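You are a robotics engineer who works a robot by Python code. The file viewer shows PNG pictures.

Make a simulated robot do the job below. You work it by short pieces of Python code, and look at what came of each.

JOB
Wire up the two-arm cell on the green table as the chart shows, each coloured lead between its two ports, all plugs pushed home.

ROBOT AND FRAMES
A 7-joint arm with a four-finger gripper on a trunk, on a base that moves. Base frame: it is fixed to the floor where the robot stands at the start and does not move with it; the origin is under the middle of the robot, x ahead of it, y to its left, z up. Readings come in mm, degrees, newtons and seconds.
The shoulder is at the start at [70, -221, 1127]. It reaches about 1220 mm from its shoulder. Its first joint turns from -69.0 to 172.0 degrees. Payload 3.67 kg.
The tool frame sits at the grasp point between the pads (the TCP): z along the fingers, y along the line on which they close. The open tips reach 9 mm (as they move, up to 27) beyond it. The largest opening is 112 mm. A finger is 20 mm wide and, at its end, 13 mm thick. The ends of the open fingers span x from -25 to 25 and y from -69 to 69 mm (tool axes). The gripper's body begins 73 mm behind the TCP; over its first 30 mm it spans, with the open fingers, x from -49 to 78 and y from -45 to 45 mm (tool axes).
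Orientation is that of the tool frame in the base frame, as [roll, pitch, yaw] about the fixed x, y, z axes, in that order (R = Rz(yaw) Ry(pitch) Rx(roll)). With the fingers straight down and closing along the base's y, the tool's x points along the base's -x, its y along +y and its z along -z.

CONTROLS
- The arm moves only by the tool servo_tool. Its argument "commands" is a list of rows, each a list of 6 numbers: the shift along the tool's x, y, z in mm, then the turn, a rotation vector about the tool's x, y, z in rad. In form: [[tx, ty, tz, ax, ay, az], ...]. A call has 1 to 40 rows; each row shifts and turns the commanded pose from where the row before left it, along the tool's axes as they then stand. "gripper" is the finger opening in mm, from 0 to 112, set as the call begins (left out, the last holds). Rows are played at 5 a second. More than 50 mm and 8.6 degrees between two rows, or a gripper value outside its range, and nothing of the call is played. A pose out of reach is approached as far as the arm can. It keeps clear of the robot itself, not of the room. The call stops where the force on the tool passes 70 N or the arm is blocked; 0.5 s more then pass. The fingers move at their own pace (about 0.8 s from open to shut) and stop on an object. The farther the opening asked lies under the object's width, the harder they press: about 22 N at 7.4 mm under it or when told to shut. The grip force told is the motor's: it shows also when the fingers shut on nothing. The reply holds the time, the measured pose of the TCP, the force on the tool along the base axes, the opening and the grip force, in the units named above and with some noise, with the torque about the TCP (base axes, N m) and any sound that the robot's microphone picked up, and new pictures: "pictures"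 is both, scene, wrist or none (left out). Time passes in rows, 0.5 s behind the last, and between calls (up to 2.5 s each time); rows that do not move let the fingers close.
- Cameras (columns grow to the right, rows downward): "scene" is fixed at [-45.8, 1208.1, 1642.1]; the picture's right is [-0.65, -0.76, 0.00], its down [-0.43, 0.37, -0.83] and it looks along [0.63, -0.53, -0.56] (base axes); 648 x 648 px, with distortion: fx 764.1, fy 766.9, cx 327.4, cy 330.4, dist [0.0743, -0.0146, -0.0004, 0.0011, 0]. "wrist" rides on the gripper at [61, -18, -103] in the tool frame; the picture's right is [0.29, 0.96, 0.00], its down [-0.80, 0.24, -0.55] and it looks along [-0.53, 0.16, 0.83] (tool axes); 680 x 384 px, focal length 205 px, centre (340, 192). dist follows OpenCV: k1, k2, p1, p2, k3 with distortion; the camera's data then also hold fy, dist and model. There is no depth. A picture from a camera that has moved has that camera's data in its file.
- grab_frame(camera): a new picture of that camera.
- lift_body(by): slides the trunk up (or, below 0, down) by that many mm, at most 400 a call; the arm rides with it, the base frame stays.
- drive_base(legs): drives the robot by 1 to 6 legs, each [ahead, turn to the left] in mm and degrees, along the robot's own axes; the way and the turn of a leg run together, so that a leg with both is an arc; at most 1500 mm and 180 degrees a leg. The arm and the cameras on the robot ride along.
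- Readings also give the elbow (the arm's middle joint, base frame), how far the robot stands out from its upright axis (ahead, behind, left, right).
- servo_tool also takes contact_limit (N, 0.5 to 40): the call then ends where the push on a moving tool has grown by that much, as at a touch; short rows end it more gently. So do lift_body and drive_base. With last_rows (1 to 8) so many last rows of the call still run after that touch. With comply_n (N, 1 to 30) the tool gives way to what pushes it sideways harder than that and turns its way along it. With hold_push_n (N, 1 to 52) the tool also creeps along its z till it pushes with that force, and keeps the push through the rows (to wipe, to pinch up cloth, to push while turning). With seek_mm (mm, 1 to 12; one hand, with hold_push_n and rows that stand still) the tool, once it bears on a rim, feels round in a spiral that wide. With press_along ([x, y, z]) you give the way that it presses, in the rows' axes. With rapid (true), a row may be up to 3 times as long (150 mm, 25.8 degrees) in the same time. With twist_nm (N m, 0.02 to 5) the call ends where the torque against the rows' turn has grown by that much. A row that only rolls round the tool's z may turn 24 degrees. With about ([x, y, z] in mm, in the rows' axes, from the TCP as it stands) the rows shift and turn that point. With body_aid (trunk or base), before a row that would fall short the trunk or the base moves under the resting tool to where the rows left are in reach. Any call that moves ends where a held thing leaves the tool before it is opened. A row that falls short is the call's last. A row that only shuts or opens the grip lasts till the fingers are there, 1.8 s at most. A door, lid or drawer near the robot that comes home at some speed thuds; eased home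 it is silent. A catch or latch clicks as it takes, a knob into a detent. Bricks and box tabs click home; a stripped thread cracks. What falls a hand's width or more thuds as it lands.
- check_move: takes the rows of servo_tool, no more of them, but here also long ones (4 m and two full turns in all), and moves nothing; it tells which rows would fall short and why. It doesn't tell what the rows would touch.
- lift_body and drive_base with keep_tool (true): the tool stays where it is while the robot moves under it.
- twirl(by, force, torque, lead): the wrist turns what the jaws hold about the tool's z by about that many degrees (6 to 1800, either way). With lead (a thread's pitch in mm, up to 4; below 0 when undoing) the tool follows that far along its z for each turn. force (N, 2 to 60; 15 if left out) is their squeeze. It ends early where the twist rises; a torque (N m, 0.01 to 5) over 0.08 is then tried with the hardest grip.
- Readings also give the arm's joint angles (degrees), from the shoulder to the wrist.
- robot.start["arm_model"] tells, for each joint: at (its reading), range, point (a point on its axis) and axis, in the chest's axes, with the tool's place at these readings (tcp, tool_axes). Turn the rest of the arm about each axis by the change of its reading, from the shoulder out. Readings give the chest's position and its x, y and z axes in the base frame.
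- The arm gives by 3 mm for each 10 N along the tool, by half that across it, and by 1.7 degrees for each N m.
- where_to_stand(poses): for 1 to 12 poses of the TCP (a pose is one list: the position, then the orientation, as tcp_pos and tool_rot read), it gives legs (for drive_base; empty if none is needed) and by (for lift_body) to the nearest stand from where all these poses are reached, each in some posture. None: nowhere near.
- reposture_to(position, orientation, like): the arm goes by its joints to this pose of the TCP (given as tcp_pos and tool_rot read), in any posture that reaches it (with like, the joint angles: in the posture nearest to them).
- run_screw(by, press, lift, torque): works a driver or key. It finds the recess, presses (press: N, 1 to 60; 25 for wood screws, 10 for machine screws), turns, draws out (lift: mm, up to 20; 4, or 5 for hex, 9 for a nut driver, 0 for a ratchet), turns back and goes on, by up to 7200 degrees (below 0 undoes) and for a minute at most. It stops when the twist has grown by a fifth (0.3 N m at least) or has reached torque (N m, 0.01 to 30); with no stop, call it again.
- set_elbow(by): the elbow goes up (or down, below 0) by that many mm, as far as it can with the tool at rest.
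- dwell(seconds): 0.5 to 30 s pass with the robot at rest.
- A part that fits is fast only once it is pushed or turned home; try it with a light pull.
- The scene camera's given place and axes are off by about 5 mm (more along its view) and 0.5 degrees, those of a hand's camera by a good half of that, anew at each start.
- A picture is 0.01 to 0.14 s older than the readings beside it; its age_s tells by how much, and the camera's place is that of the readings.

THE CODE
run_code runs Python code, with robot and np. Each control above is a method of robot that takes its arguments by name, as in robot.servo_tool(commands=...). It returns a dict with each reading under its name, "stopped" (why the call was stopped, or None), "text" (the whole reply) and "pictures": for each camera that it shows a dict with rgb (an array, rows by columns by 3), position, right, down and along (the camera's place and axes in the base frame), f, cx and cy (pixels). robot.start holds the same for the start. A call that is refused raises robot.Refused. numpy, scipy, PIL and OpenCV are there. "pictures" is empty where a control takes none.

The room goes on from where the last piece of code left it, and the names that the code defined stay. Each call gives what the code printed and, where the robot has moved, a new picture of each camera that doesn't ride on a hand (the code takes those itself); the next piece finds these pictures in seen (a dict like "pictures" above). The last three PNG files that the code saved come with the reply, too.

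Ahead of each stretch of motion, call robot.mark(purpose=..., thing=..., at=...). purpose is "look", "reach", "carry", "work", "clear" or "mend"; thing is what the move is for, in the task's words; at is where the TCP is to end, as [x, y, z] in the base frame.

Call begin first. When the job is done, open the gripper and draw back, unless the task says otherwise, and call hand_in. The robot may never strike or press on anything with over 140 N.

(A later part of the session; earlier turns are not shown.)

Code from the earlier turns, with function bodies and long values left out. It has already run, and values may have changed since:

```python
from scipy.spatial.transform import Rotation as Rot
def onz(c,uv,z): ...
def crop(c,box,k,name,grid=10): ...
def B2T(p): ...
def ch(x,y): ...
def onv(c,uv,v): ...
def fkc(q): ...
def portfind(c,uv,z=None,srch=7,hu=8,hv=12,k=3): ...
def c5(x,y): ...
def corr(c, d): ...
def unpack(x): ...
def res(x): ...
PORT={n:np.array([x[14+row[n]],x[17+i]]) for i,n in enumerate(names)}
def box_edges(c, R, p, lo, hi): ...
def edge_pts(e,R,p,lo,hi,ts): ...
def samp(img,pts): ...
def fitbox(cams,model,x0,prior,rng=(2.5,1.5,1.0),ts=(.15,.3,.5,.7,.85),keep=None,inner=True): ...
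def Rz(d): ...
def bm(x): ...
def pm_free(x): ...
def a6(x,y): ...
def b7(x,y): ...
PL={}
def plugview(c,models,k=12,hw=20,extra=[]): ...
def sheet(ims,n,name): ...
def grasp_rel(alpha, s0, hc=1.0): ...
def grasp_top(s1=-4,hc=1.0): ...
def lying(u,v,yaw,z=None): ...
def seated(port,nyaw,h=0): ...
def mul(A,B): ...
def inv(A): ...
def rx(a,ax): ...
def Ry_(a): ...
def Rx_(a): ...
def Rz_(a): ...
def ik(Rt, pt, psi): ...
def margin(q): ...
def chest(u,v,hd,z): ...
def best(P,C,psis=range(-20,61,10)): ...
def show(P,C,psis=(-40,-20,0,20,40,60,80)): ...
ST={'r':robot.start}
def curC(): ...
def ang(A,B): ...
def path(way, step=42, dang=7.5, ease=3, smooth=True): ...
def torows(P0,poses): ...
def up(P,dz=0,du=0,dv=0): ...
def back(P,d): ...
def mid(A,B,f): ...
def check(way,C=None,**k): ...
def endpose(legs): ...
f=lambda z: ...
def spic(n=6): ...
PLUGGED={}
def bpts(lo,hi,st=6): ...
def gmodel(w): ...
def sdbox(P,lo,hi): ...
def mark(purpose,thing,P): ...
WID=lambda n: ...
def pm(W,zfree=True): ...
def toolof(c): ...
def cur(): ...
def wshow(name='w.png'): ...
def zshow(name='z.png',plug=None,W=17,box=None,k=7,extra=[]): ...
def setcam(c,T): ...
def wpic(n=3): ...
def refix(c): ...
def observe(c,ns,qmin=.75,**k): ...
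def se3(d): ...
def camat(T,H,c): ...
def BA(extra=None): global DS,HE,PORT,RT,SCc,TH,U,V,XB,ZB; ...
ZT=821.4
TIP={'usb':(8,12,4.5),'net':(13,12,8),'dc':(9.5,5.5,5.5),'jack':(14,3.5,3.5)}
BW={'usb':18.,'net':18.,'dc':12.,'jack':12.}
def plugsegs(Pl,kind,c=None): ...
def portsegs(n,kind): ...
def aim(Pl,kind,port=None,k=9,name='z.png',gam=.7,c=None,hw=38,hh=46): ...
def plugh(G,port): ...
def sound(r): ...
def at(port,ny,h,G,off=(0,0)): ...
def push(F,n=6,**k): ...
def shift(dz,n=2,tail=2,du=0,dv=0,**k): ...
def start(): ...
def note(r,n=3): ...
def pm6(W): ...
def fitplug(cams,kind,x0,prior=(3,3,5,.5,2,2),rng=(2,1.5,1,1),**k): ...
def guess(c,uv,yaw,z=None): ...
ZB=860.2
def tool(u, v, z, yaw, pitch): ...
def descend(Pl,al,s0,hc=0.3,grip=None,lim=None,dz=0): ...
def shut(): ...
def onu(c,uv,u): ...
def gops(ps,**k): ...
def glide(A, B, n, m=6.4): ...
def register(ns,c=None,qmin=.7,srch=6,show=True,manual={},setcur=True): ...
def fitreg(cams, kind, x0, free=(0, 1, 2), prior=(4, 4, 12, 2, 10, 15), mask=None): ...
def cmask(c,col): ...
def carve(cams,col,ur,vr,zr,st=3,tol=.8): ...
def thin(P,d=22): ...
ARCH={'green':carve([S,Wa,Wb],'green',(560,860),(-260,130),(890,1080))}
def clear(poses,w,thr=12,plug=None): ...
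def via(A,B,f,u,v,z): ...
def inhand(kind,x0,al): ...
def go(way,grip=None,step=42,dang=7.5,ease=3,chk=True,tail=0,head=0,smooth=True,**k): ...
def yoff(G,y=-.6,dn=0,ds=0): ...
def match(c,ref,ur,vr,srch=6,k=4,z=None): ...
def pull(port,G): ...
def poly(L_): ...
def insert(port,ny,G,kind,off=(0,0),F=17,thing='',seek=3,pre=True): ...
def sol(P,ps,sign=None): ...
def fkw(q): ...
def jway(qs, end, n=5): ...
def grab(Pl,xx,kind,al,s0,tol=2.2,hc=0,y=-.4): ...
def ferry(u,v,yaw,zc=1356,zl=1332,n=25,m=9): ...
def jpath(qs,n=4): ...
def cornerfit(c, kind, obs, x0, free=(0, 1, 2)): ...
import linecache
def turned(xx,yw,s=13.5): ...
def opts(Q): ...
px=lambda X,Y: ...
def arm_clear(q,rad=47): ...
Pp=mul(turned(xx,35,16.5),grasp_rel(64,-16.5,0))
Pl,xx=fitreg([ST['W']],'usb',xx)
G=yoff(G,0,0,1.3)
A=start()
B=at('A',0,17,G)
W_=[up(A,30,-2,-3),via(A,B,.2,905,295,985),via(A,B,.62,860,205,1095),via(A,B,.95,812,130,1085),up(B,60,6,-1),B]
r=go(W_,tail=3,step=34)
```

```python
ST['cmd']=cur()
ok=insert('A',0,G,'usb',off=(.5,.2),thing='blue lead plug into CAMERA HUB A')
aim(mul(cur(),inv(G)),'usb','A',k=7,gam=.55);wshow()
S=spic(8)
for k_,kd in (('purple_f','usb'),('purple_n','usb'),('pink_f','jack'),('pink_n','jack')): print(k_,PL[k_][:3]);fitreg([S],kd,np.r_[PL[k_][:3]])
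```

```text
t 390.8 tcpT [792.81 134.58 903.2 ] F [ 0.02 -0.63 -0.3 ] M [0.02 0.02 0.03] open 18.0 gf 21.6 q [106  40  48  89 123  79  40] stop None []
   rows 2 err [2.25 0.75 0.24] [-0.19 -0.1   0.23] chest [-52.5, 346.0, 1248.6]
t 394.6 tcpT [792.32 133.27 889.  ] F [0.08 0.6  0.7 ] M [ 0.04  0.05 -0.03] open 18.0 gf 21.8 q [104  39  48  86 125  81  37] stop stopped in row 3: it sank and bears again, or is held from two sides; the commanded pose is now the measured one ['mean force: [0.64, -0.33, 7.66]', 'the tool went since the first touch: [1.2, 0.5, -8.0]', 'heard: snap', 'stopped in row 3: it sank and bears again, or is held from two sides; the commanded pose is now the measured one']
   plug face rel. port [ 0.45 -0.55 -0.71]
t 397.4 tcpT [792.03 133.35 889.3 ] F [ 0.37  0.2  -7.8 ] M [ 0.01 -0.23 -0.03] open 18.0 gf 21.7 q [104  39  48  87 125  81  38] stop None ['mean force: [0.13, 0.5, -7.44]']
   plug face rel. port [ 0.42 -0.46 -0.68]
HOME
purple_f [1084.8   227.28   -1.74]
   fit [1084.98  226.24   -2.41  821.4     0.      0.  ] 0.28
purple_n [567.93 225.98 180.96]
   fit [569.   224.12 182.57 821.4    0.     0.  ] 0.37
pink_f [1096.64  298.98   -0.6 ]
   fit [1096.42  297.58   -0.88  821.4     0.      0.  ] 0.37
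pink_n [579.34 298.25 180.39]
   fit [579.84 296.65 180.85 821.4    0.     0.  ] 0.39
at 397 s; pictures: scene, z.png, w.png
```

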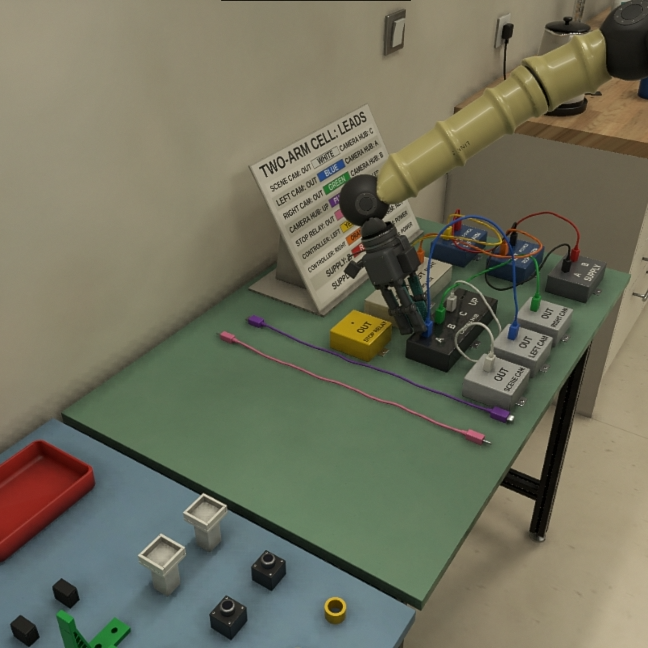

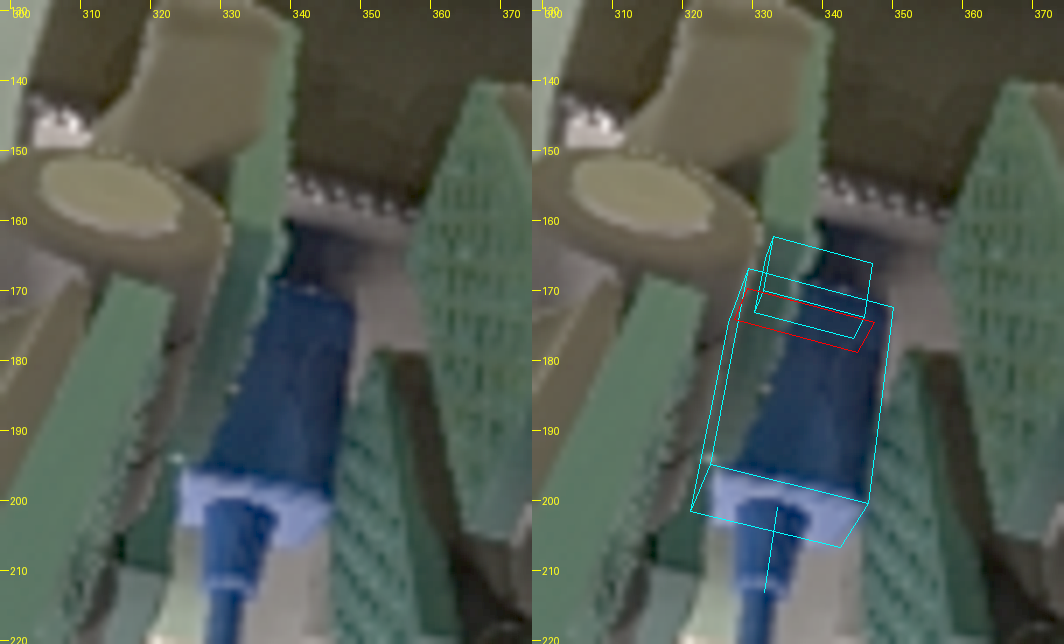

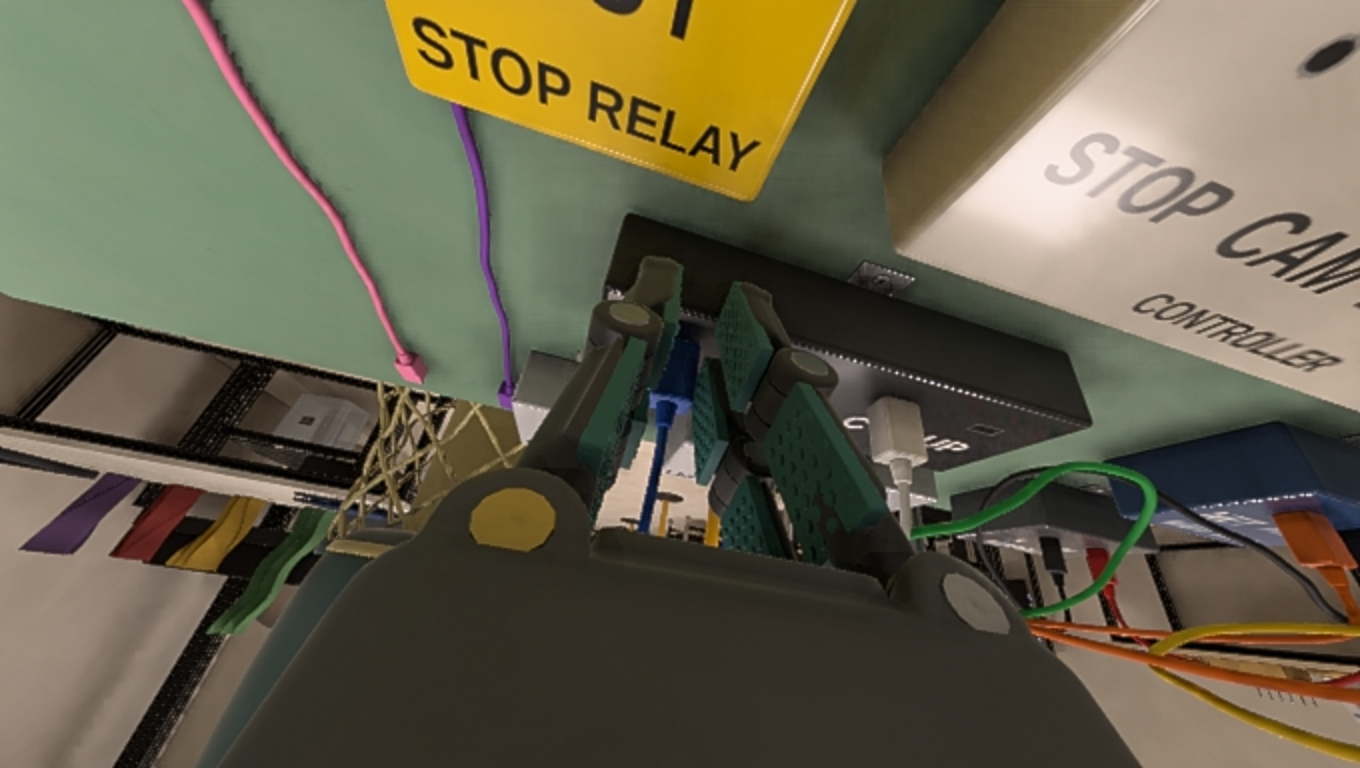

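```python
PLUGGED['A']='blue'
def onplane(c,uv,p,q):
    # where a pixel's ray meets the upright plane through two table points
    a=B2T(c['position']);b=B2T(onz(c,uv,ZB));n=np.array([-(q[1]-p[1]),q[0]-p[0],0.]);t=(np.r_[p[:2],0]-a)@n/((b-a)@n);return a+t*(b-a)
pts=[onplane(S,uv,PORT['A'],PORT['lcam']) for uv in [(429,318),(429,280),(432,245),(445,223),(465,215),(490,220),(508,238),(517,270),(515,320)]]
print(np.array(pts).round());ARCH['blue']=poly(pts)
crop(S,(400,195,560,350),5,'s.png')
G0=grasp_rel(72,-13.5,0);Pp=mul(lying(*(PL['pink_f'][:3]+[2,0,0])),G0)
for ps in (20,35,50,65,80): q=sol(Pp,ps,1);print(ps,q.round(),arm_clear(q))
print(TIP['jack'],BW['jack'],clear([at('relay',0,0,G0)],14,thr=30),clear([at('stop',180,0,grasp_rel(72,-17,0))],14,thr=40))
```

```text
[[ 759.  132.  895.]
 [ 765.  135.  972.]
 [ 765.  136. 1038.]
 [ 750.  127. 1078.]
 [ 724.  112. 1093.]
 [ 689.   91. 1085.]
 [ 661.   74. 1054.]
 [ 641.   63.  995.]
 [ 631.   57.  896.]]
20 [103.   5.  18.  81.  13.  53. 156.] (array([ 654.,  149., 1331.]), array([857., 301., 922.]), {})
35 [ 99.  13.  30.  81.   9.  55. 144.] (array([ 655.,   78., 1298.]), array([857., 301., 922.]), {'blue': 23})
50 [ 93.  21.  43.  81.   5.  56. 131.] (array([ 648.,   18., 1250.]), array([857., 301., 922.]), {'blue': -17})
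65 [ 85.  27.  58.  81.   1.  57. 119.] (array([ 631.,  -29., 1190.]), array([857., 301., 922.]), {'blue': -38})
80 [ 76.  31.  75.  81.  -3.  57. 107.] (array([ 608.,  -58., 1122.]), array([857., 301., 922.]), {'blue': -28})
(14, 3.5, 3.5) 12.0 {('finger', 'relay'): 4.0} {('finger', 'ctl'): 1.5, ('link', 'ctl'): 35.2, ('cam', 'arch white'): 38.3, ('wrist', 'arch blue'): 32.6}
at 397 s; pictures: s.png
```

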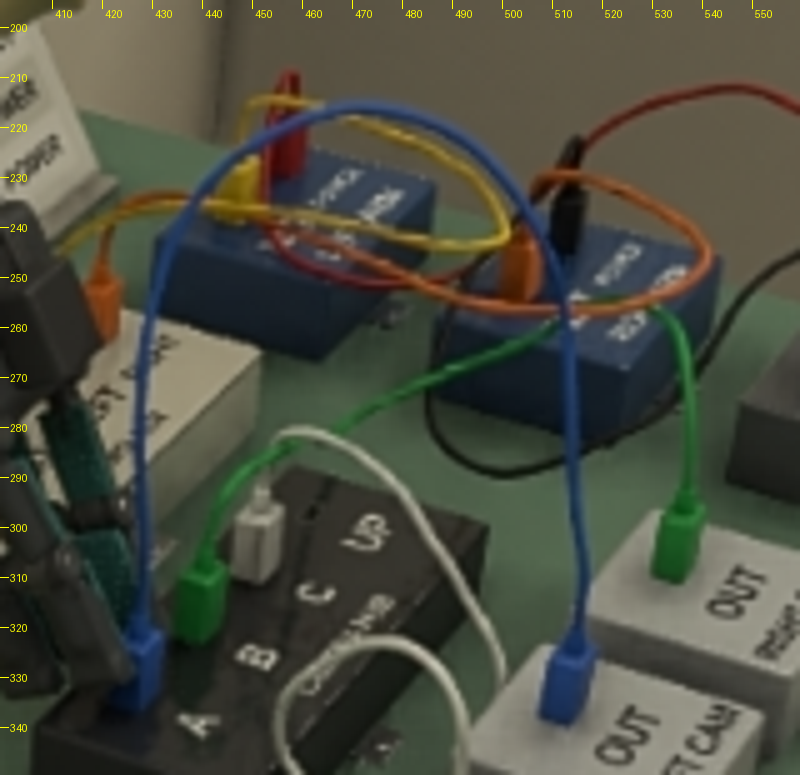

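```python
def jsim(qa,qb,w=24,n=25,thr=30,plug=None):
    qs=[np.array(qa)+(np.array(qb)-qa)*t for t in np.linspace(0,1,n)];W_=[fkw(q) for q in qs];o={}
    for q in qs:
        for k_,d in arm_clear(q)[2].items(): o[k_]=min(o.get(k_,99),d)
    print('   tcp',np.array([B2T(w_[1]) for w_ in W_[::4]]).round().astype(int).tolist());print('   hand',clear(W_,w,thr,plug),'arm',o)
A=cur();pre=up(Pp,42,-8)
P1=up(back(A,30),55,25,15);print(B2T(P1[1]),clear(path([A,up(back(A,15),12,3),P1],10,4)[2:],24,20))
qa=sol(P1,50,1)
for ps in (20,30):
    qb=sol(pre,ps,1);print(ps,qa.round(),qb.round());jsim(qa,qb)
print(robot.reposture_to.__doc__)
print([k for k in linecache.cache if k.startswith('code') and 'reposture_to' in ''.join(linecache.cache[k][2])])
```

```text
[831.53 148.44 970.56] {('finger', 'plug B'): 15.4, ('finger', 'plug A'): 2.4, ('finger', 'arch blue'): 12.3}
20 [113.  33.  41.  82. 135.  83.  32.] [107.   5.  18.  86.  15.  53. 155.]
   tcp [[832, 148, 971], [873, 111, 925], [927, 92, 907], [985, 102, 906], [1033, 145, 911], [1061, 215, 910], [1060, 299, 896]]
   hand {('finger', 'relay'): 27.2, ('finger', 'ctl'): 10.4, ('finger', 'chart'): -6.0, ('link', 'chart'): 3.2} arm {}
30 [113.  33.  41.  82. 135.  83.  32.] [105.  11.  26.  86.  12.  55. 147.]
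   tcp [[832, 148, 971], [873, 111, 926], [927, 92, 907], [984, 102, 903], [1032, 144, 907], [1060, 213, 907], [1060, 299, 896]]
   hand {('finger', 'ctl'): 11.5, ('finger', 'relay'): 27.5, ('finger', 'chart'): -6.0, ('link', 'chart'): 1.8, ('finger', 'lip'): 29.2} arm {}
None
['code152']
at 397 s; pictures: none, as the robot has not moved
```

```python
Q1=tool(1025,298,990,0,32);qb=sol(pre,27,1)
for ps in (50,65,80): qa=sol(Q1,ps,1);print(ps,qa.round());jsim(qa,qb)
W_=[up(back(A,15),12,3),P1,via(P1,Q1,.5,925,245,1020),Q1]
ps=path([A]+W_,42,7.5);print(len(ps),clear(path([A]+W_,15,4)[4:],24,thr=35));print(robot.check_move(commands=torows(A,ps))['text'])
for P_ in ps[::3]: print([arm_clear(q)[2] for p_ in (50,70) if (q:=sol(P_,p_,1)) is not None])
```

```text
50 [110.  26.  43.  95.  32.  49. 114.]
   tcp [[1025, 298, 990], [1031, 296, 968], [1037, 294, 948], [1043, 293, 932], [1049, 294, 917], [1054, 296, 905], [1060, 299, 896]]
   hand {} arm {}
65 [101.  32.  58.  95.  30.  55. 101.]
   tcp [[1025, 298, 990], [1027, 305, 961], [1030, 308, 936], [1034, 309, 917], [1041, 307, 903], [1049, 303, 896], [1060, 299, 896]]
   hand {} arm {}
80 [89. 36. 76. 95. 27. 61. 90.]
   tcp [[1025, 298, 990], [1020, 323, 953], [1018, 337, 922], [1020, 341, 899], [1027, 334, 886], [1041, 320, 884], [1060, 299, 896]]
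   hand {('finger', 'table'): 28.1} arm {'blue': 19}
16 {('finger', 'plug A'): 34.8, ('finger', 'arch blue'): 20.4, ('link', 'arch blue'): 33.9}
every row is in reach
[{}, {}]
[{}, {}]
[{}, {}]
[{}, {}]
[{}, {}]
[{}, {}]
at 397 s; pictures: scene
```

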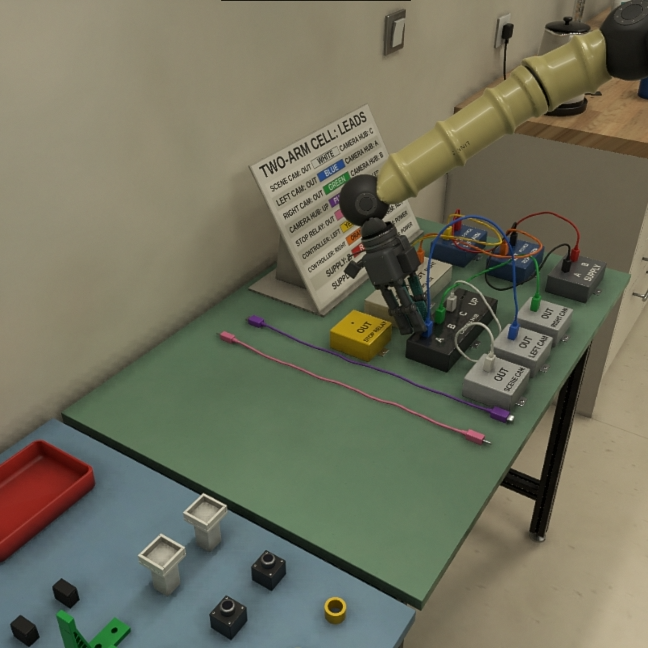

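```python
def repost(P,q):
    e=Rot.from_matrix(P[0]).as_euler('xyz',degrees=True)
    r=note(robot.reposture_to(position=[float(t) for t in P[1]],orientation=[float(t) for t in e],like=[float(t) for t in q]))
    print('   err',B2T(cur()[1]-P[1]),arm_clear(np.array(r['joint angles'])));return r
mark('reach','pink lead',Pp)
r=go(W_,grip=25,head=2)
if r:
    jsim(np.array(r['joint angles']),qb)
    r=repost(pre,qb);print(r['text'])
    Pl,xx=fitreg([ST['W']],'jack',np.r_[PL['pink_f'][:3]+[2.5,0,0]]);aim(Pl,'jack',k=7);wshow()
```

```text
t 403.2 tcpT [1027.27  297.22  991.9 ] F [ 0.61  0.65 -0.1 ] M [ 0.02  0.04 -0.01] open 25.3 gf 0.0 q [109  27  45  94  32  50 111] stop None []
   rows 18 err [ 2.27 -0.78  1.9 ] [ 0.12 -0.3  -0.08] chest [-52.0, 344.9, 1248.1]
   tcp [[1028, 297, 991], [1033, 295, 967], [1038, 294, 947], [1044, 293, 930], [1049, 294, 916], [1054, 296, 905], [1060, 299, 896]]
   hand {} arm {}
t 404.9 tcpT [1059.05  299.56  895.4 ] F [ 0.15 -0.56  0.  ] M [0.02 0.01 0.01] open 25.3 gf 0.1 q [105  12  26  86  12  54 146] stop None []
   err [-0.42  0.25 -0.03] (array([ 649.,   91., 1350.]), array([849., 301., 965.]), {})
clock: 404.9
tcp_pos: [929.8, 588.9, 895.4]
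tool_rot: [-179.7, -71.8, 15.7]
force: [0.3, -0.5, 0.0]
moment: [0.02, 0.02, 0.01]
opening: 25.3
gripper_force: 0.1
joint angles: [105.1, 11.7, 25.9, 85.9, 12.5, 54.4, 146.4]
elbow: [595.6, 274.5, 1346.9]
trunk travel left (down, up): [-696.0, 144.0]
robot x, y, heading: [-49.3, 345.4, 22.2]
stands out: [1038.0, 280.0, 300.0, 398.0]
chest position: [-51.5, 345.5, 1248.0]
chest axes: [[0.9267, 0.3757, -0.0002], [-0.3757, 0.9267, 0.0004], [0.0003, -0.0003, 1.0]]
   fit [1099.28  298.93    0.56  821.4     0.      0.  ] 0.4
at 405 s; pictures: scene, z.png, w.png
```

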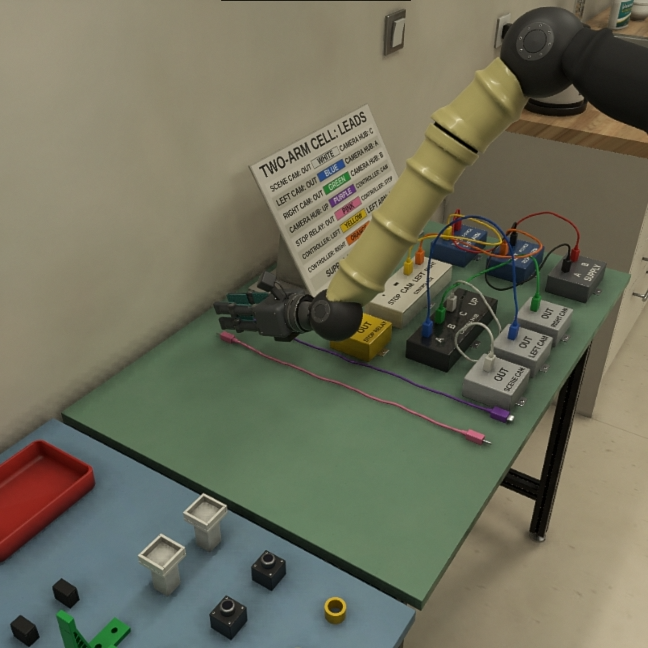

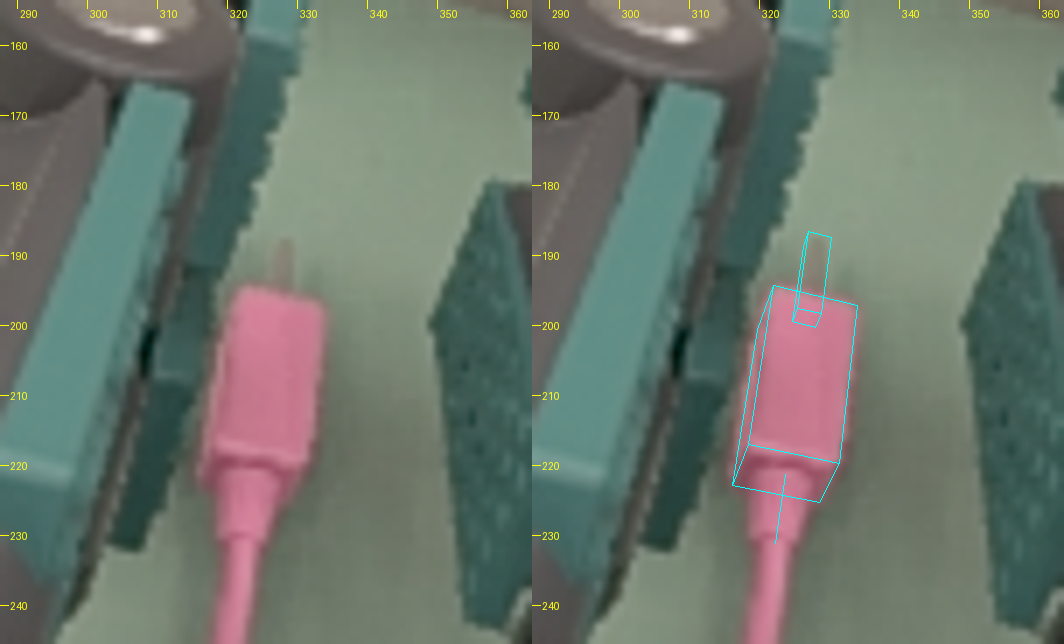

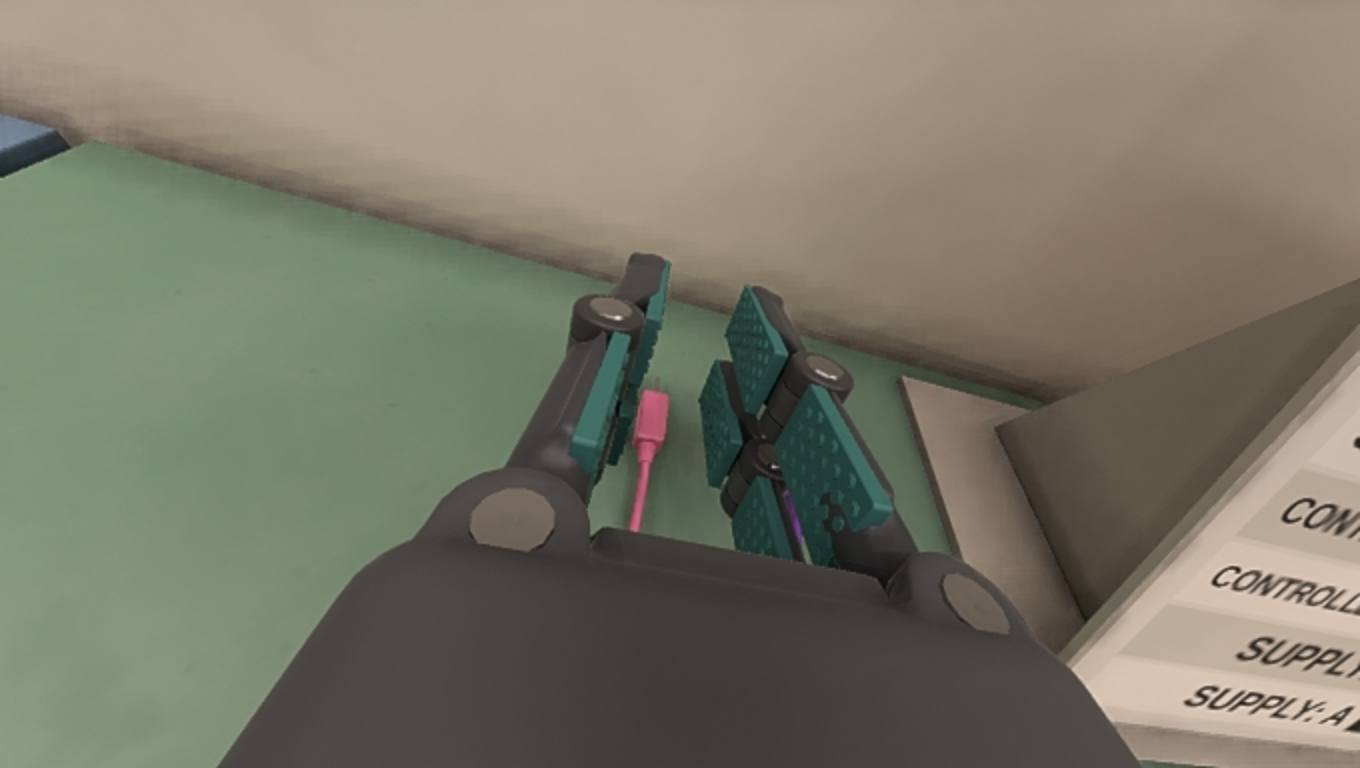

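```python
G=grab(Pl,xx,'jack',72,-13.5,y=0.1)
print(arm_clear(np.array(ST['r']['joint angles'])))
```

```text
t 406.7 tcpT [1069.5   298.54  851.9 ] F [ 0.26 -1.23 -0.9 ] M [-0.    0.02  0.04] open 25.3 gf 0.1 q [100  12  26  81   9  54 148] stop None ['mean force: [0.08, 0.2, 0.09]']
   rows 8 err [ 1.38 -0.08 -1.53] [ 0.08  0.1  -0.09] chest [-51.5, 345.7, 1248.1]
   fit [1098.56  298.57    0.45  821.4     0.      0.  ] 0.42
   corner in plug frame [-11.34   0.23  -7.  ] yaw off 0.2
t 407.5 tcpT [1069.82  298.24  851.4 ] F [ 0.38  0.93 -0.4 ] M [ 0.02 -0.01 -0.02] open 13.3 gf 21.5 q [100  12  26  81   9  54 148] stop None ['mean force: [-0.21, 0.21, 0.15]']
(array([ 656.,   93., 1307.]), array([860., 295., 921.]), {'blue': 30})
at 408 s; pictures: scene, z0.png, z.png
```

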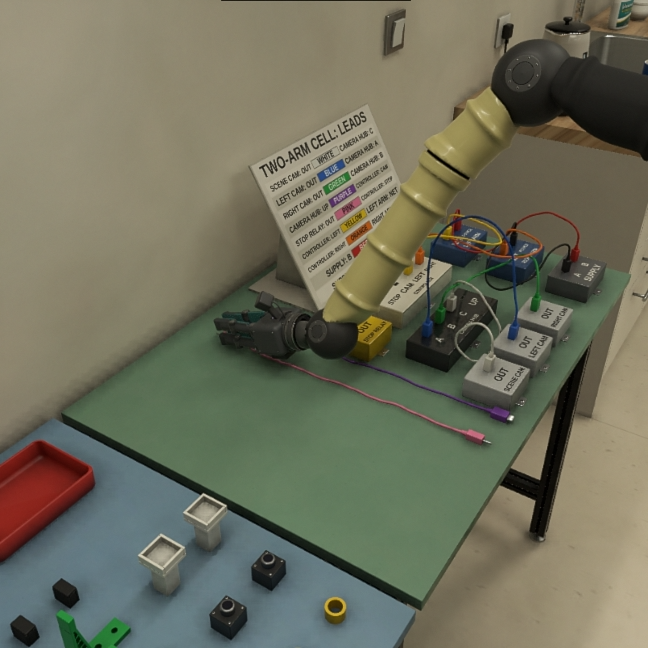

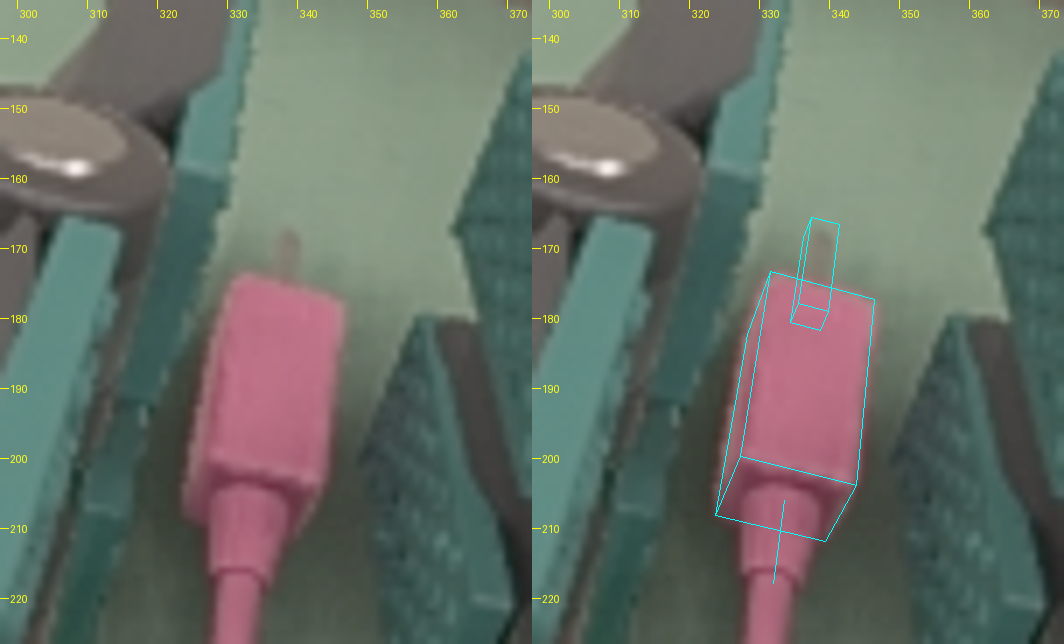

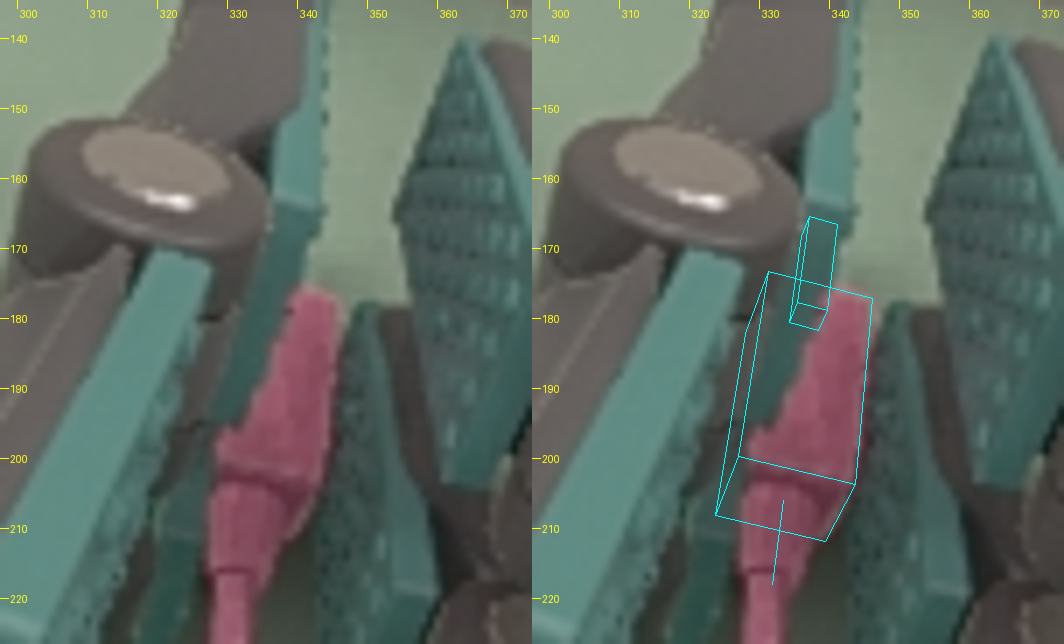

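```python
G=yoff(G,-.5)
def tilt(G,d,s=14):
    # the same grasp, but aimed as if the plug were pitched by d about its tip
    T_=(Rot.from_rotvec([0,np.radians(d),0]).as_matrix(),np.zeros(3));O=(np.eye(3),np.array([s,0,0.]))
    return mul(mul(mul(O,T_),inv(O)),G)
Gt=tilt(G,-1.5);A=start();B=at('relay',0,22,Gt);print(B2T(B[1]),B2T(B[0][:,2]),B2T(at('relay',0,22,G)[0][:,2]))
W_=[up(A,25,-3),via(A,B,.3,1025,292,935),via(A,B,.72,962,235,965),up(B,35,5,8),B]
ps=path([A]+W_,32,7.5);print(len(ps),clear(path([A]+W_,15,4)[3:],14,thr=30,plug=G))
print([[arm_clear(q)[2] for p_ in (35,50) if (q:=sol(P_,p_,1)) is not None] for P_ in ps[::2]])
mark('carry','pink lead plug to STOP RELAY OUT',at('relay',0,1,G))
r=go(W_,tail=3,step=32)
if r:
    wshow();aim(mul(cur(),inv(G)),'jack','relay',k=7)
```

```text
[915.05 173.05 911.85] [-0.28 -0.   -0.96] [-0.31  0.   -0.95]
16 {('finger', 'relay'): 23.0}
[[{'blue': 24}, {'blue': -16}], [{}, {'blue': 24}], [{}, {}], [{}, {}], [{}, {}], [{}, {}], [{}, {}], [{}, {}]]
t 412.1 tcpT [914.29 172.65 911.6 ] F [ 0.   0.  -0.7] M [-0.    0.03  0.  ] open 13.3 gf 22.1 q [106  29  44  73 128  73  32] stop None ['mean force: [0.36, 0.48, -0.21]']
   rows 19 err [-0.76 -0.4  -0.25] [0.04 0.4  0.15] chest [-52.9, 345.6, 1248.5]
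at 412 s; pictures: scene, w.png, z.png
```

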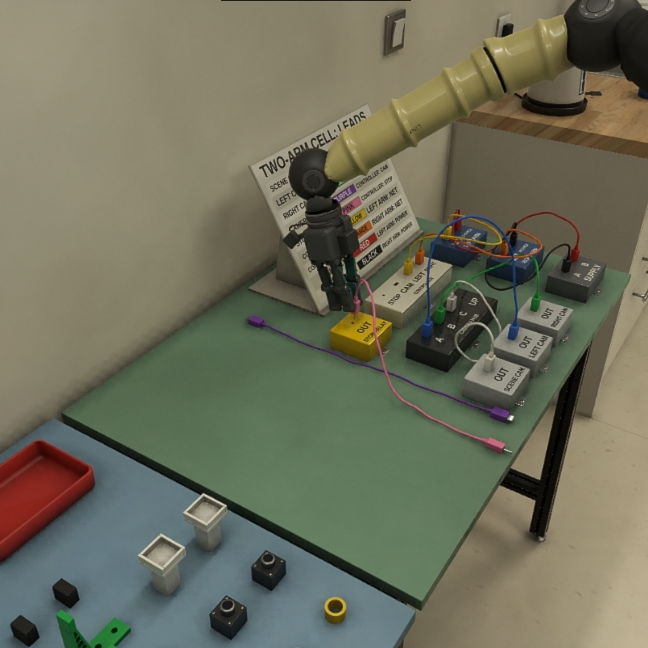

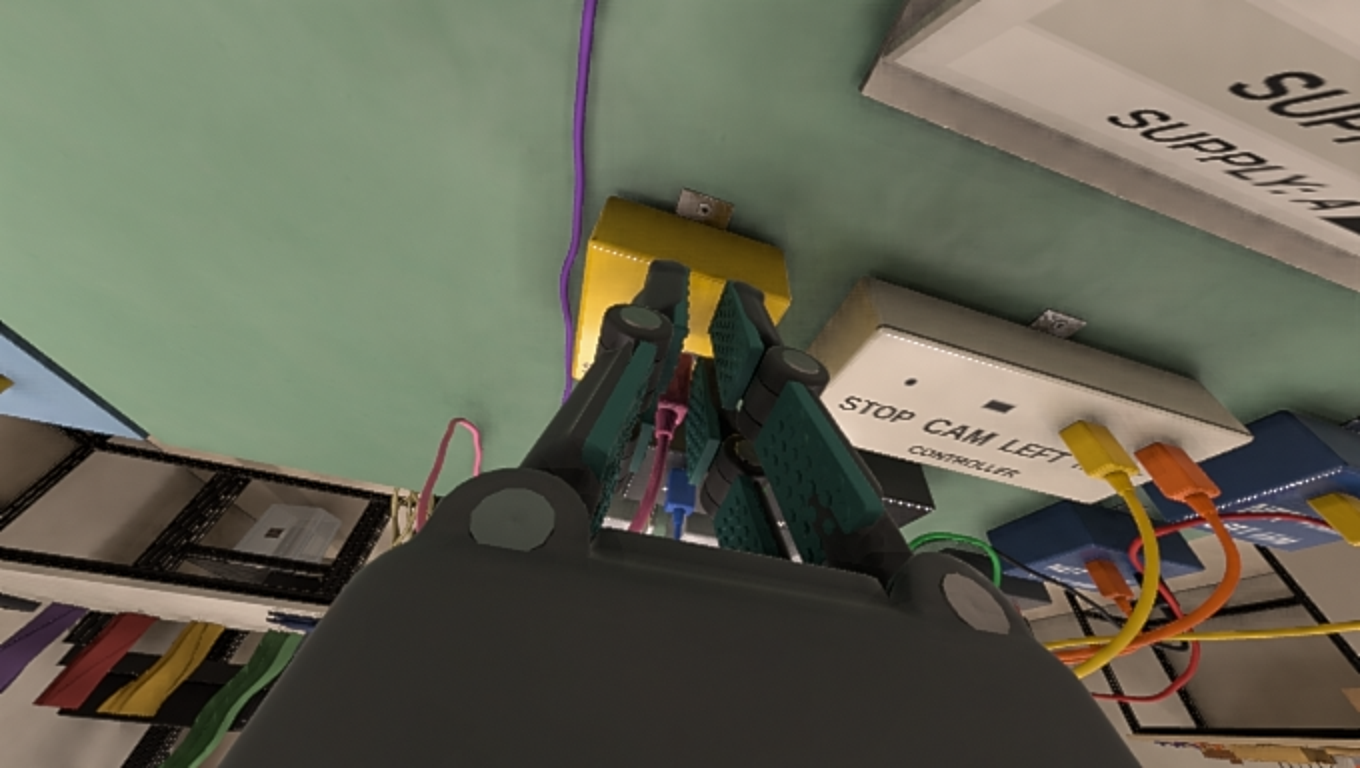

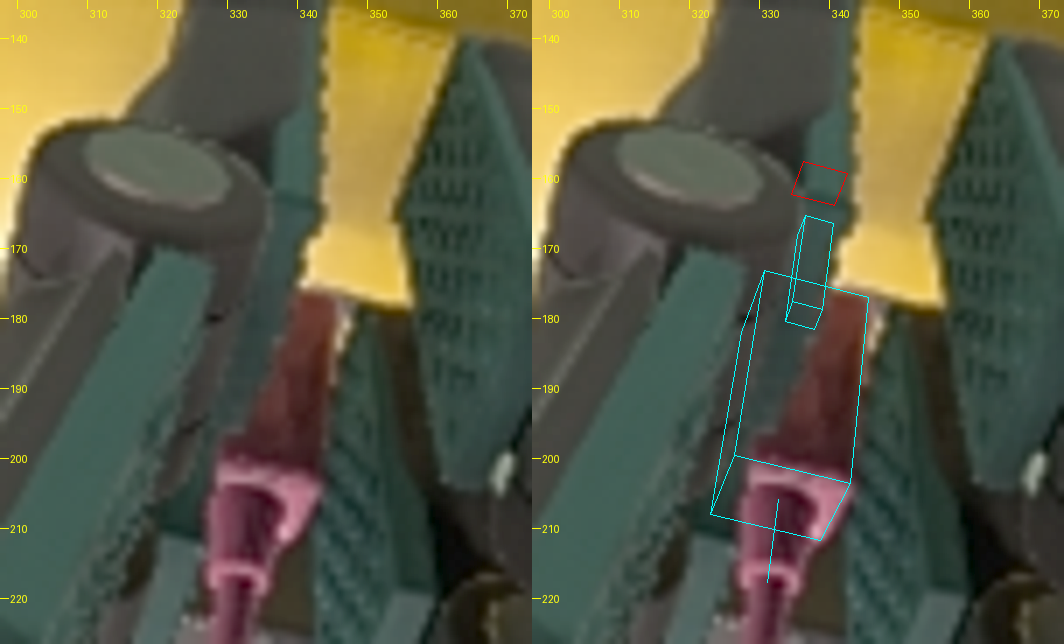

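```python
c=register(['stop','cam'],srch=4);plugh(G,'relay')
S=spic(8);aim(mul(cur(),inv(G)),'jack','relay',c=S,name='z1.png',k=14,hw=18,hh=22)
x0=B2T(onz(S,(504,448),ZT+5));Pl,xx=fitreg([S],'jack',[x0[0],x0[1],180,ZT]);aim(Pl,'jack',c=S,name='z2.png',k=12,hw=22,hh=20)
```

```text
stop [2.27 1.8 ] 0.98 
   cam [2.13 2.35] 0.98 
   correction [-1.59 -1.02  0.66 -0.06 -0.    0.04] res [-0.1  0.1  0.1  0. ]
   plug face rel. port [-2.51 -1.4  22.24]
   fit [546.1  297.85 178.46 821.4    0.     0.  ] 0.36
at 412 s; pictures: reg.png, z1.png, z2.png
```

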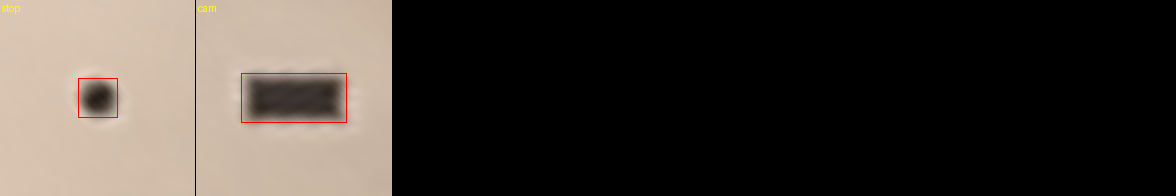

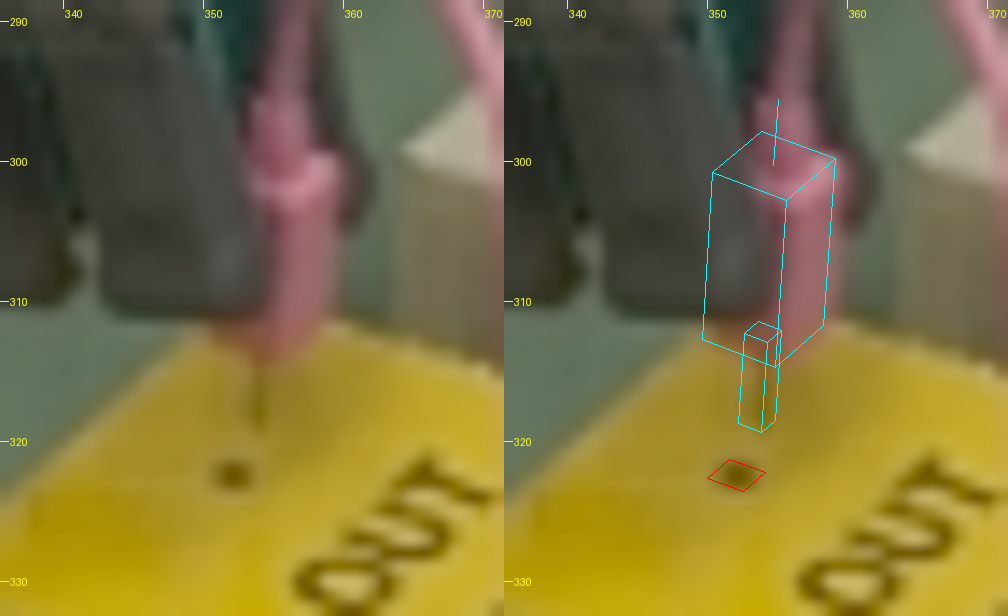

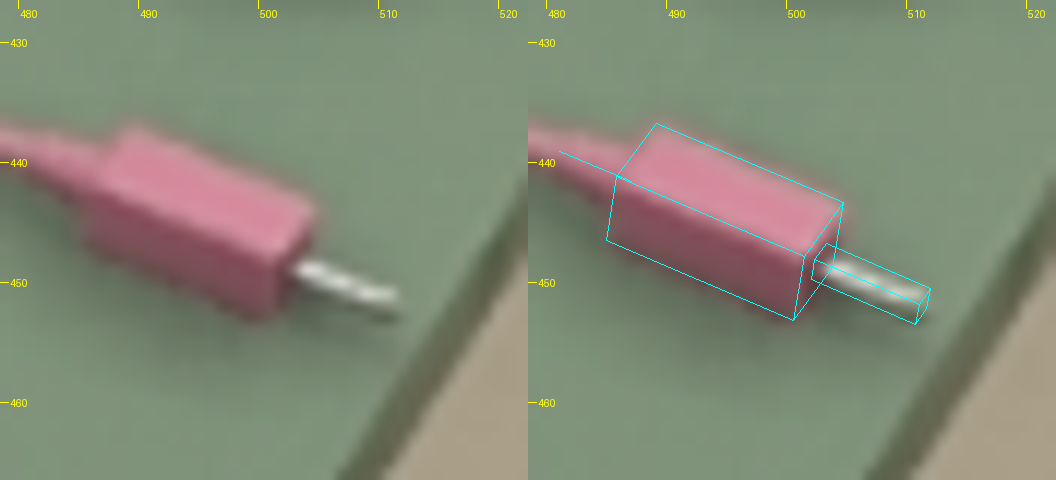

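```python
ok=insert('relay',0,Gt,'jack',off=(.5,.4),thing='pink lead plug into STOP RELAY OUT')
S=spic(8);aim(mul(cur(),inv(G)),'jack','relay',c=S,name='z1.png',k=14,hw=18,hh=22)
Pl,xx=fitreg([S],'jack',xx);crop(S,(330,270,530,470),5,'s.png')
```

```text
t 413.6 tcpT [916.91 174.79 908.  ] F [ 0.09 -0.76  0.1 ] M [ 0.01  0.03 -0.04] open 13.3 gf 21.7 q [105  28  44  72 128  74  32] stop None []
   rows 2 err [1.36 1.34 0.65] [-0.16 -0.1   0.15] chest [-52.8, 345.5, 1248.5]
t 418.3 tcpT [917.94 173.34 888.7 ] F [-2.01  0.6   0.  ] M [ 0.05  0.05 -0.01] open 13.3 gf 21.9 q [103  27  44  68 130  76  29] stop stopped in row 3: it sank and bears again, or is held from two sides; the commanded pose is now the measured one ['mean force: [-0.54, -0.99, 6.4]', 'the tool went since the first touch: [1.5, 0.5, -7.8]', 'heard: snap', 'stopped in row 3: it sank and bears again, or is held from two sides; the commanded pose is now the measured one']
   plug face rel. port [ 1.22 -0.01  0.27]
t 419.1 tcpT [917.81 173.27 888.8 ] F [-2.51  1.37 -5.8 ] M [ 0.06 -0.08 -0.01] open 13.3 gf 21.9 q [103  27  44  69 130  76  29] stop None ['mean force: [-2.54, 1.48, -6.22]']
   plug face rel. port [ 1.19 -0.12  0.29]
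HOME
   fit [536.83 306.78 186.47 821.4    0.     0.  ] 0.38
at 419 s; pictures: scene, z1.png, s.png
```

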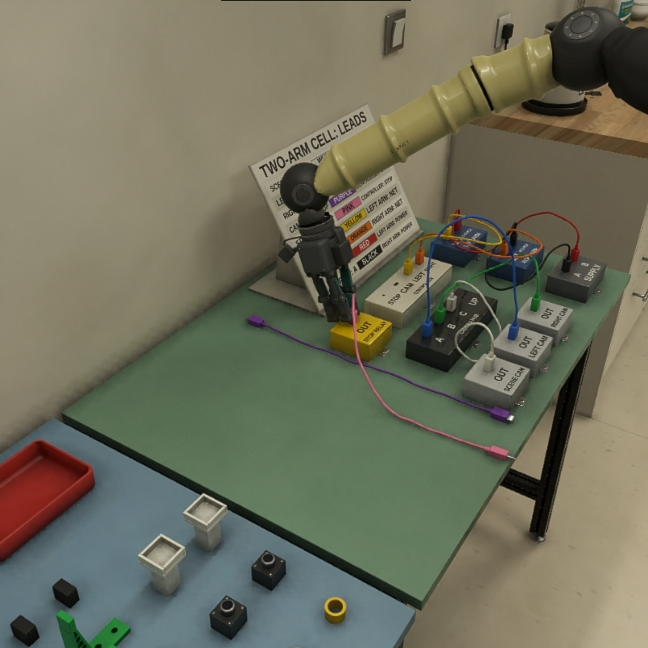

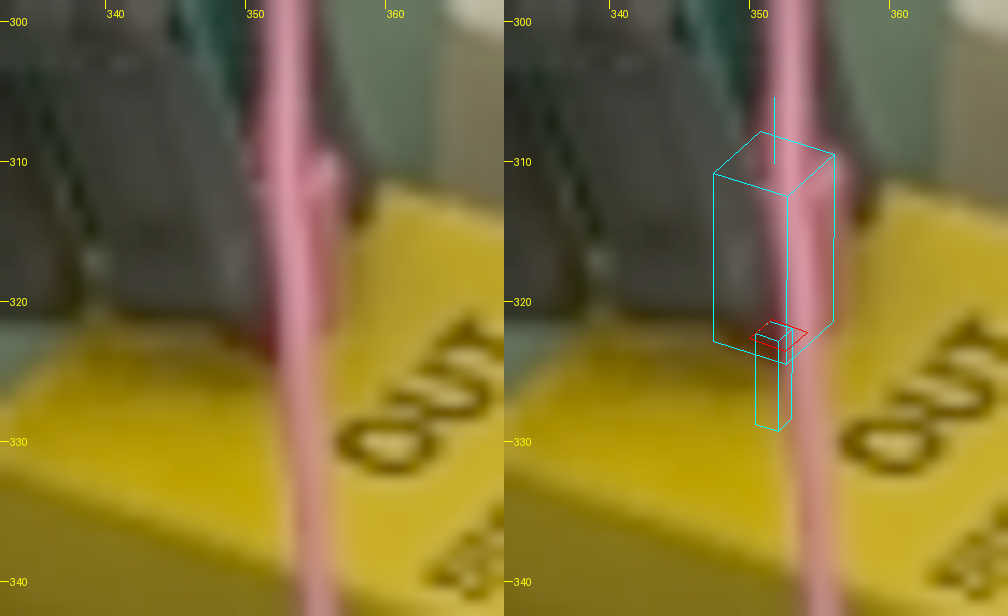

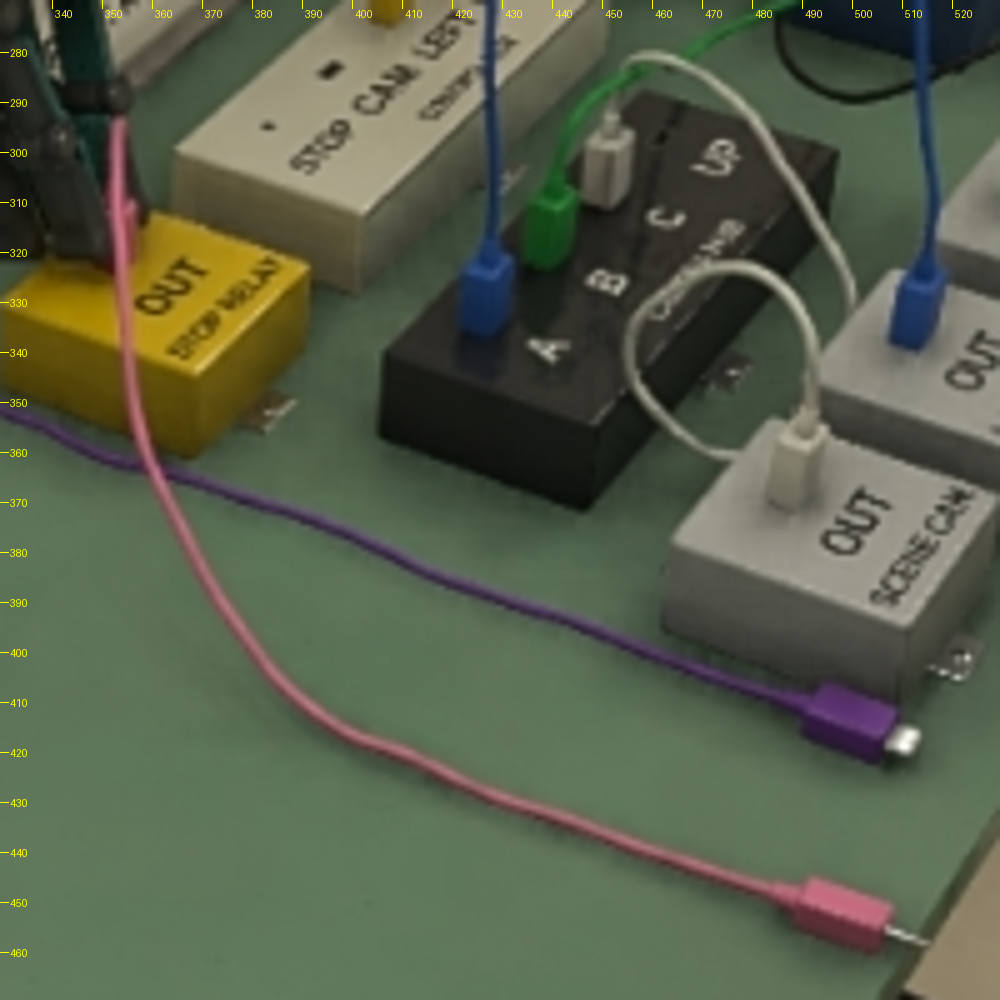

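```python
PLUGGED['relay']='pink'
ARCH['pink']=poly([(891,173,897),(885,185,925),(868,220,925),(845,262,895),(810,305,852),(760,332,826),(660,325,824),(570,310,826)])
Pp=mul(turned(xx,190,17),grasp_rel(72,-17,0));pre=up(Pp,42,4);print(clear([Pp],24,20))
for s in (1,-1):
    for ps in (5,20,35,55,70,85):
        q=sol(Pp,ps,s)
        if q is not None and margin(q).min()>0: print(s,ps,q.round(),arm_clear(q)[2])
A=cur();P1=up(back(A,30),70,0,12);qa=sol(P1,48,1);print(B2T(P1[1]),qa.round())
for ps in (10,25):
    qb=sol(pre,ps,-1);print(qb.round());jsim(qa,qb)
    qb=sol(up(pre,60),ps,-1);jsim(qa,qb)
```

```text
{('finger', 'table'): 0.0, ('link', 'table'): 10.1, ('body', 'table'): 11.1, ('finger', 'arch pink'): 10.5, ('link', 'arch pink'): 12.1, ('body', 'arch pink'): 9.5}
1 35 [ 101.   11.   30.   92.  164.   90. -152.] {}
1 55 [  93.   21.   47.   92.  151.   96. -138.] {'blue': 3}
1 70 [  83.   27.   61.   92.  142.  102. -129.] {'blue': -34}
1 85 [  72.   31.   78.   92.  135.  109. -120.] {'white': 25, 'blue': -43}
-1 5 [108.  -9.   8.  92.   5. -88.   6.] {}
-1 20 [106.   1.  18.  92.  -6. -88.  17.] {}
-1 35 [101.  11.  30.  92. -16. -90.  28.] {}
-1 55 [ 93.  21.  47.  92. -29. -96.  42.] {'blue': 3}
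-1 70 [  83.   27.   61.   92.  -38. -102.   51.] {'blue': -34}
-1 85 [  72.   31.   78.   92.  -45. -109.   60.] {'white': 25, 'blue': -43}
[927.88 185.35 987.06] [110.  26.  42.  69. 135.  81.  28.]
[111.  -5.  12.  94.   1. -89.  10.]
   tcp [[928, 185, 987], [1017, 220, 934], [1060, 316, 921], [1000, 438, 903], [847, 497, 868], [676, 442, 851], [575, 312, 896]]
   hand {('finger', 'table'): -13.1, ('link', 'table'): 7.7, ('finger', 'arch pink'): 19.9} arm {}
   tcp [[928, 185, 987], [1019, 224, 948], [1061, 325, 949], [998, 448, 944], [843, 505, 917], [673, 445, 906], [575, 312, 956]]
   hand {} arm {}
[108.   5.  23.  94.  -8. -90.  22.]
   tcp [[928, 185, 987], [1022, 213, 937], [1068, 308, 931], [1008, 433, 922], [851, 498, 893], [675, 446, 871], [575, 312, 896]]
   hand {('finger', 'table'): 9.0, ('link', 'table'): 26.3, ('finger', 'arch pink'): 26.9} arm {}
   tcp [[928, 185, 987], [1023, 217, 950], [1068, 315, 958], [1006, 441, 962], [847, 504, 943], [673, 449, 926], [575, 312, 956]]
   hand {} arm {}
at 419 s; pictures: none, as the robot has not moved
```

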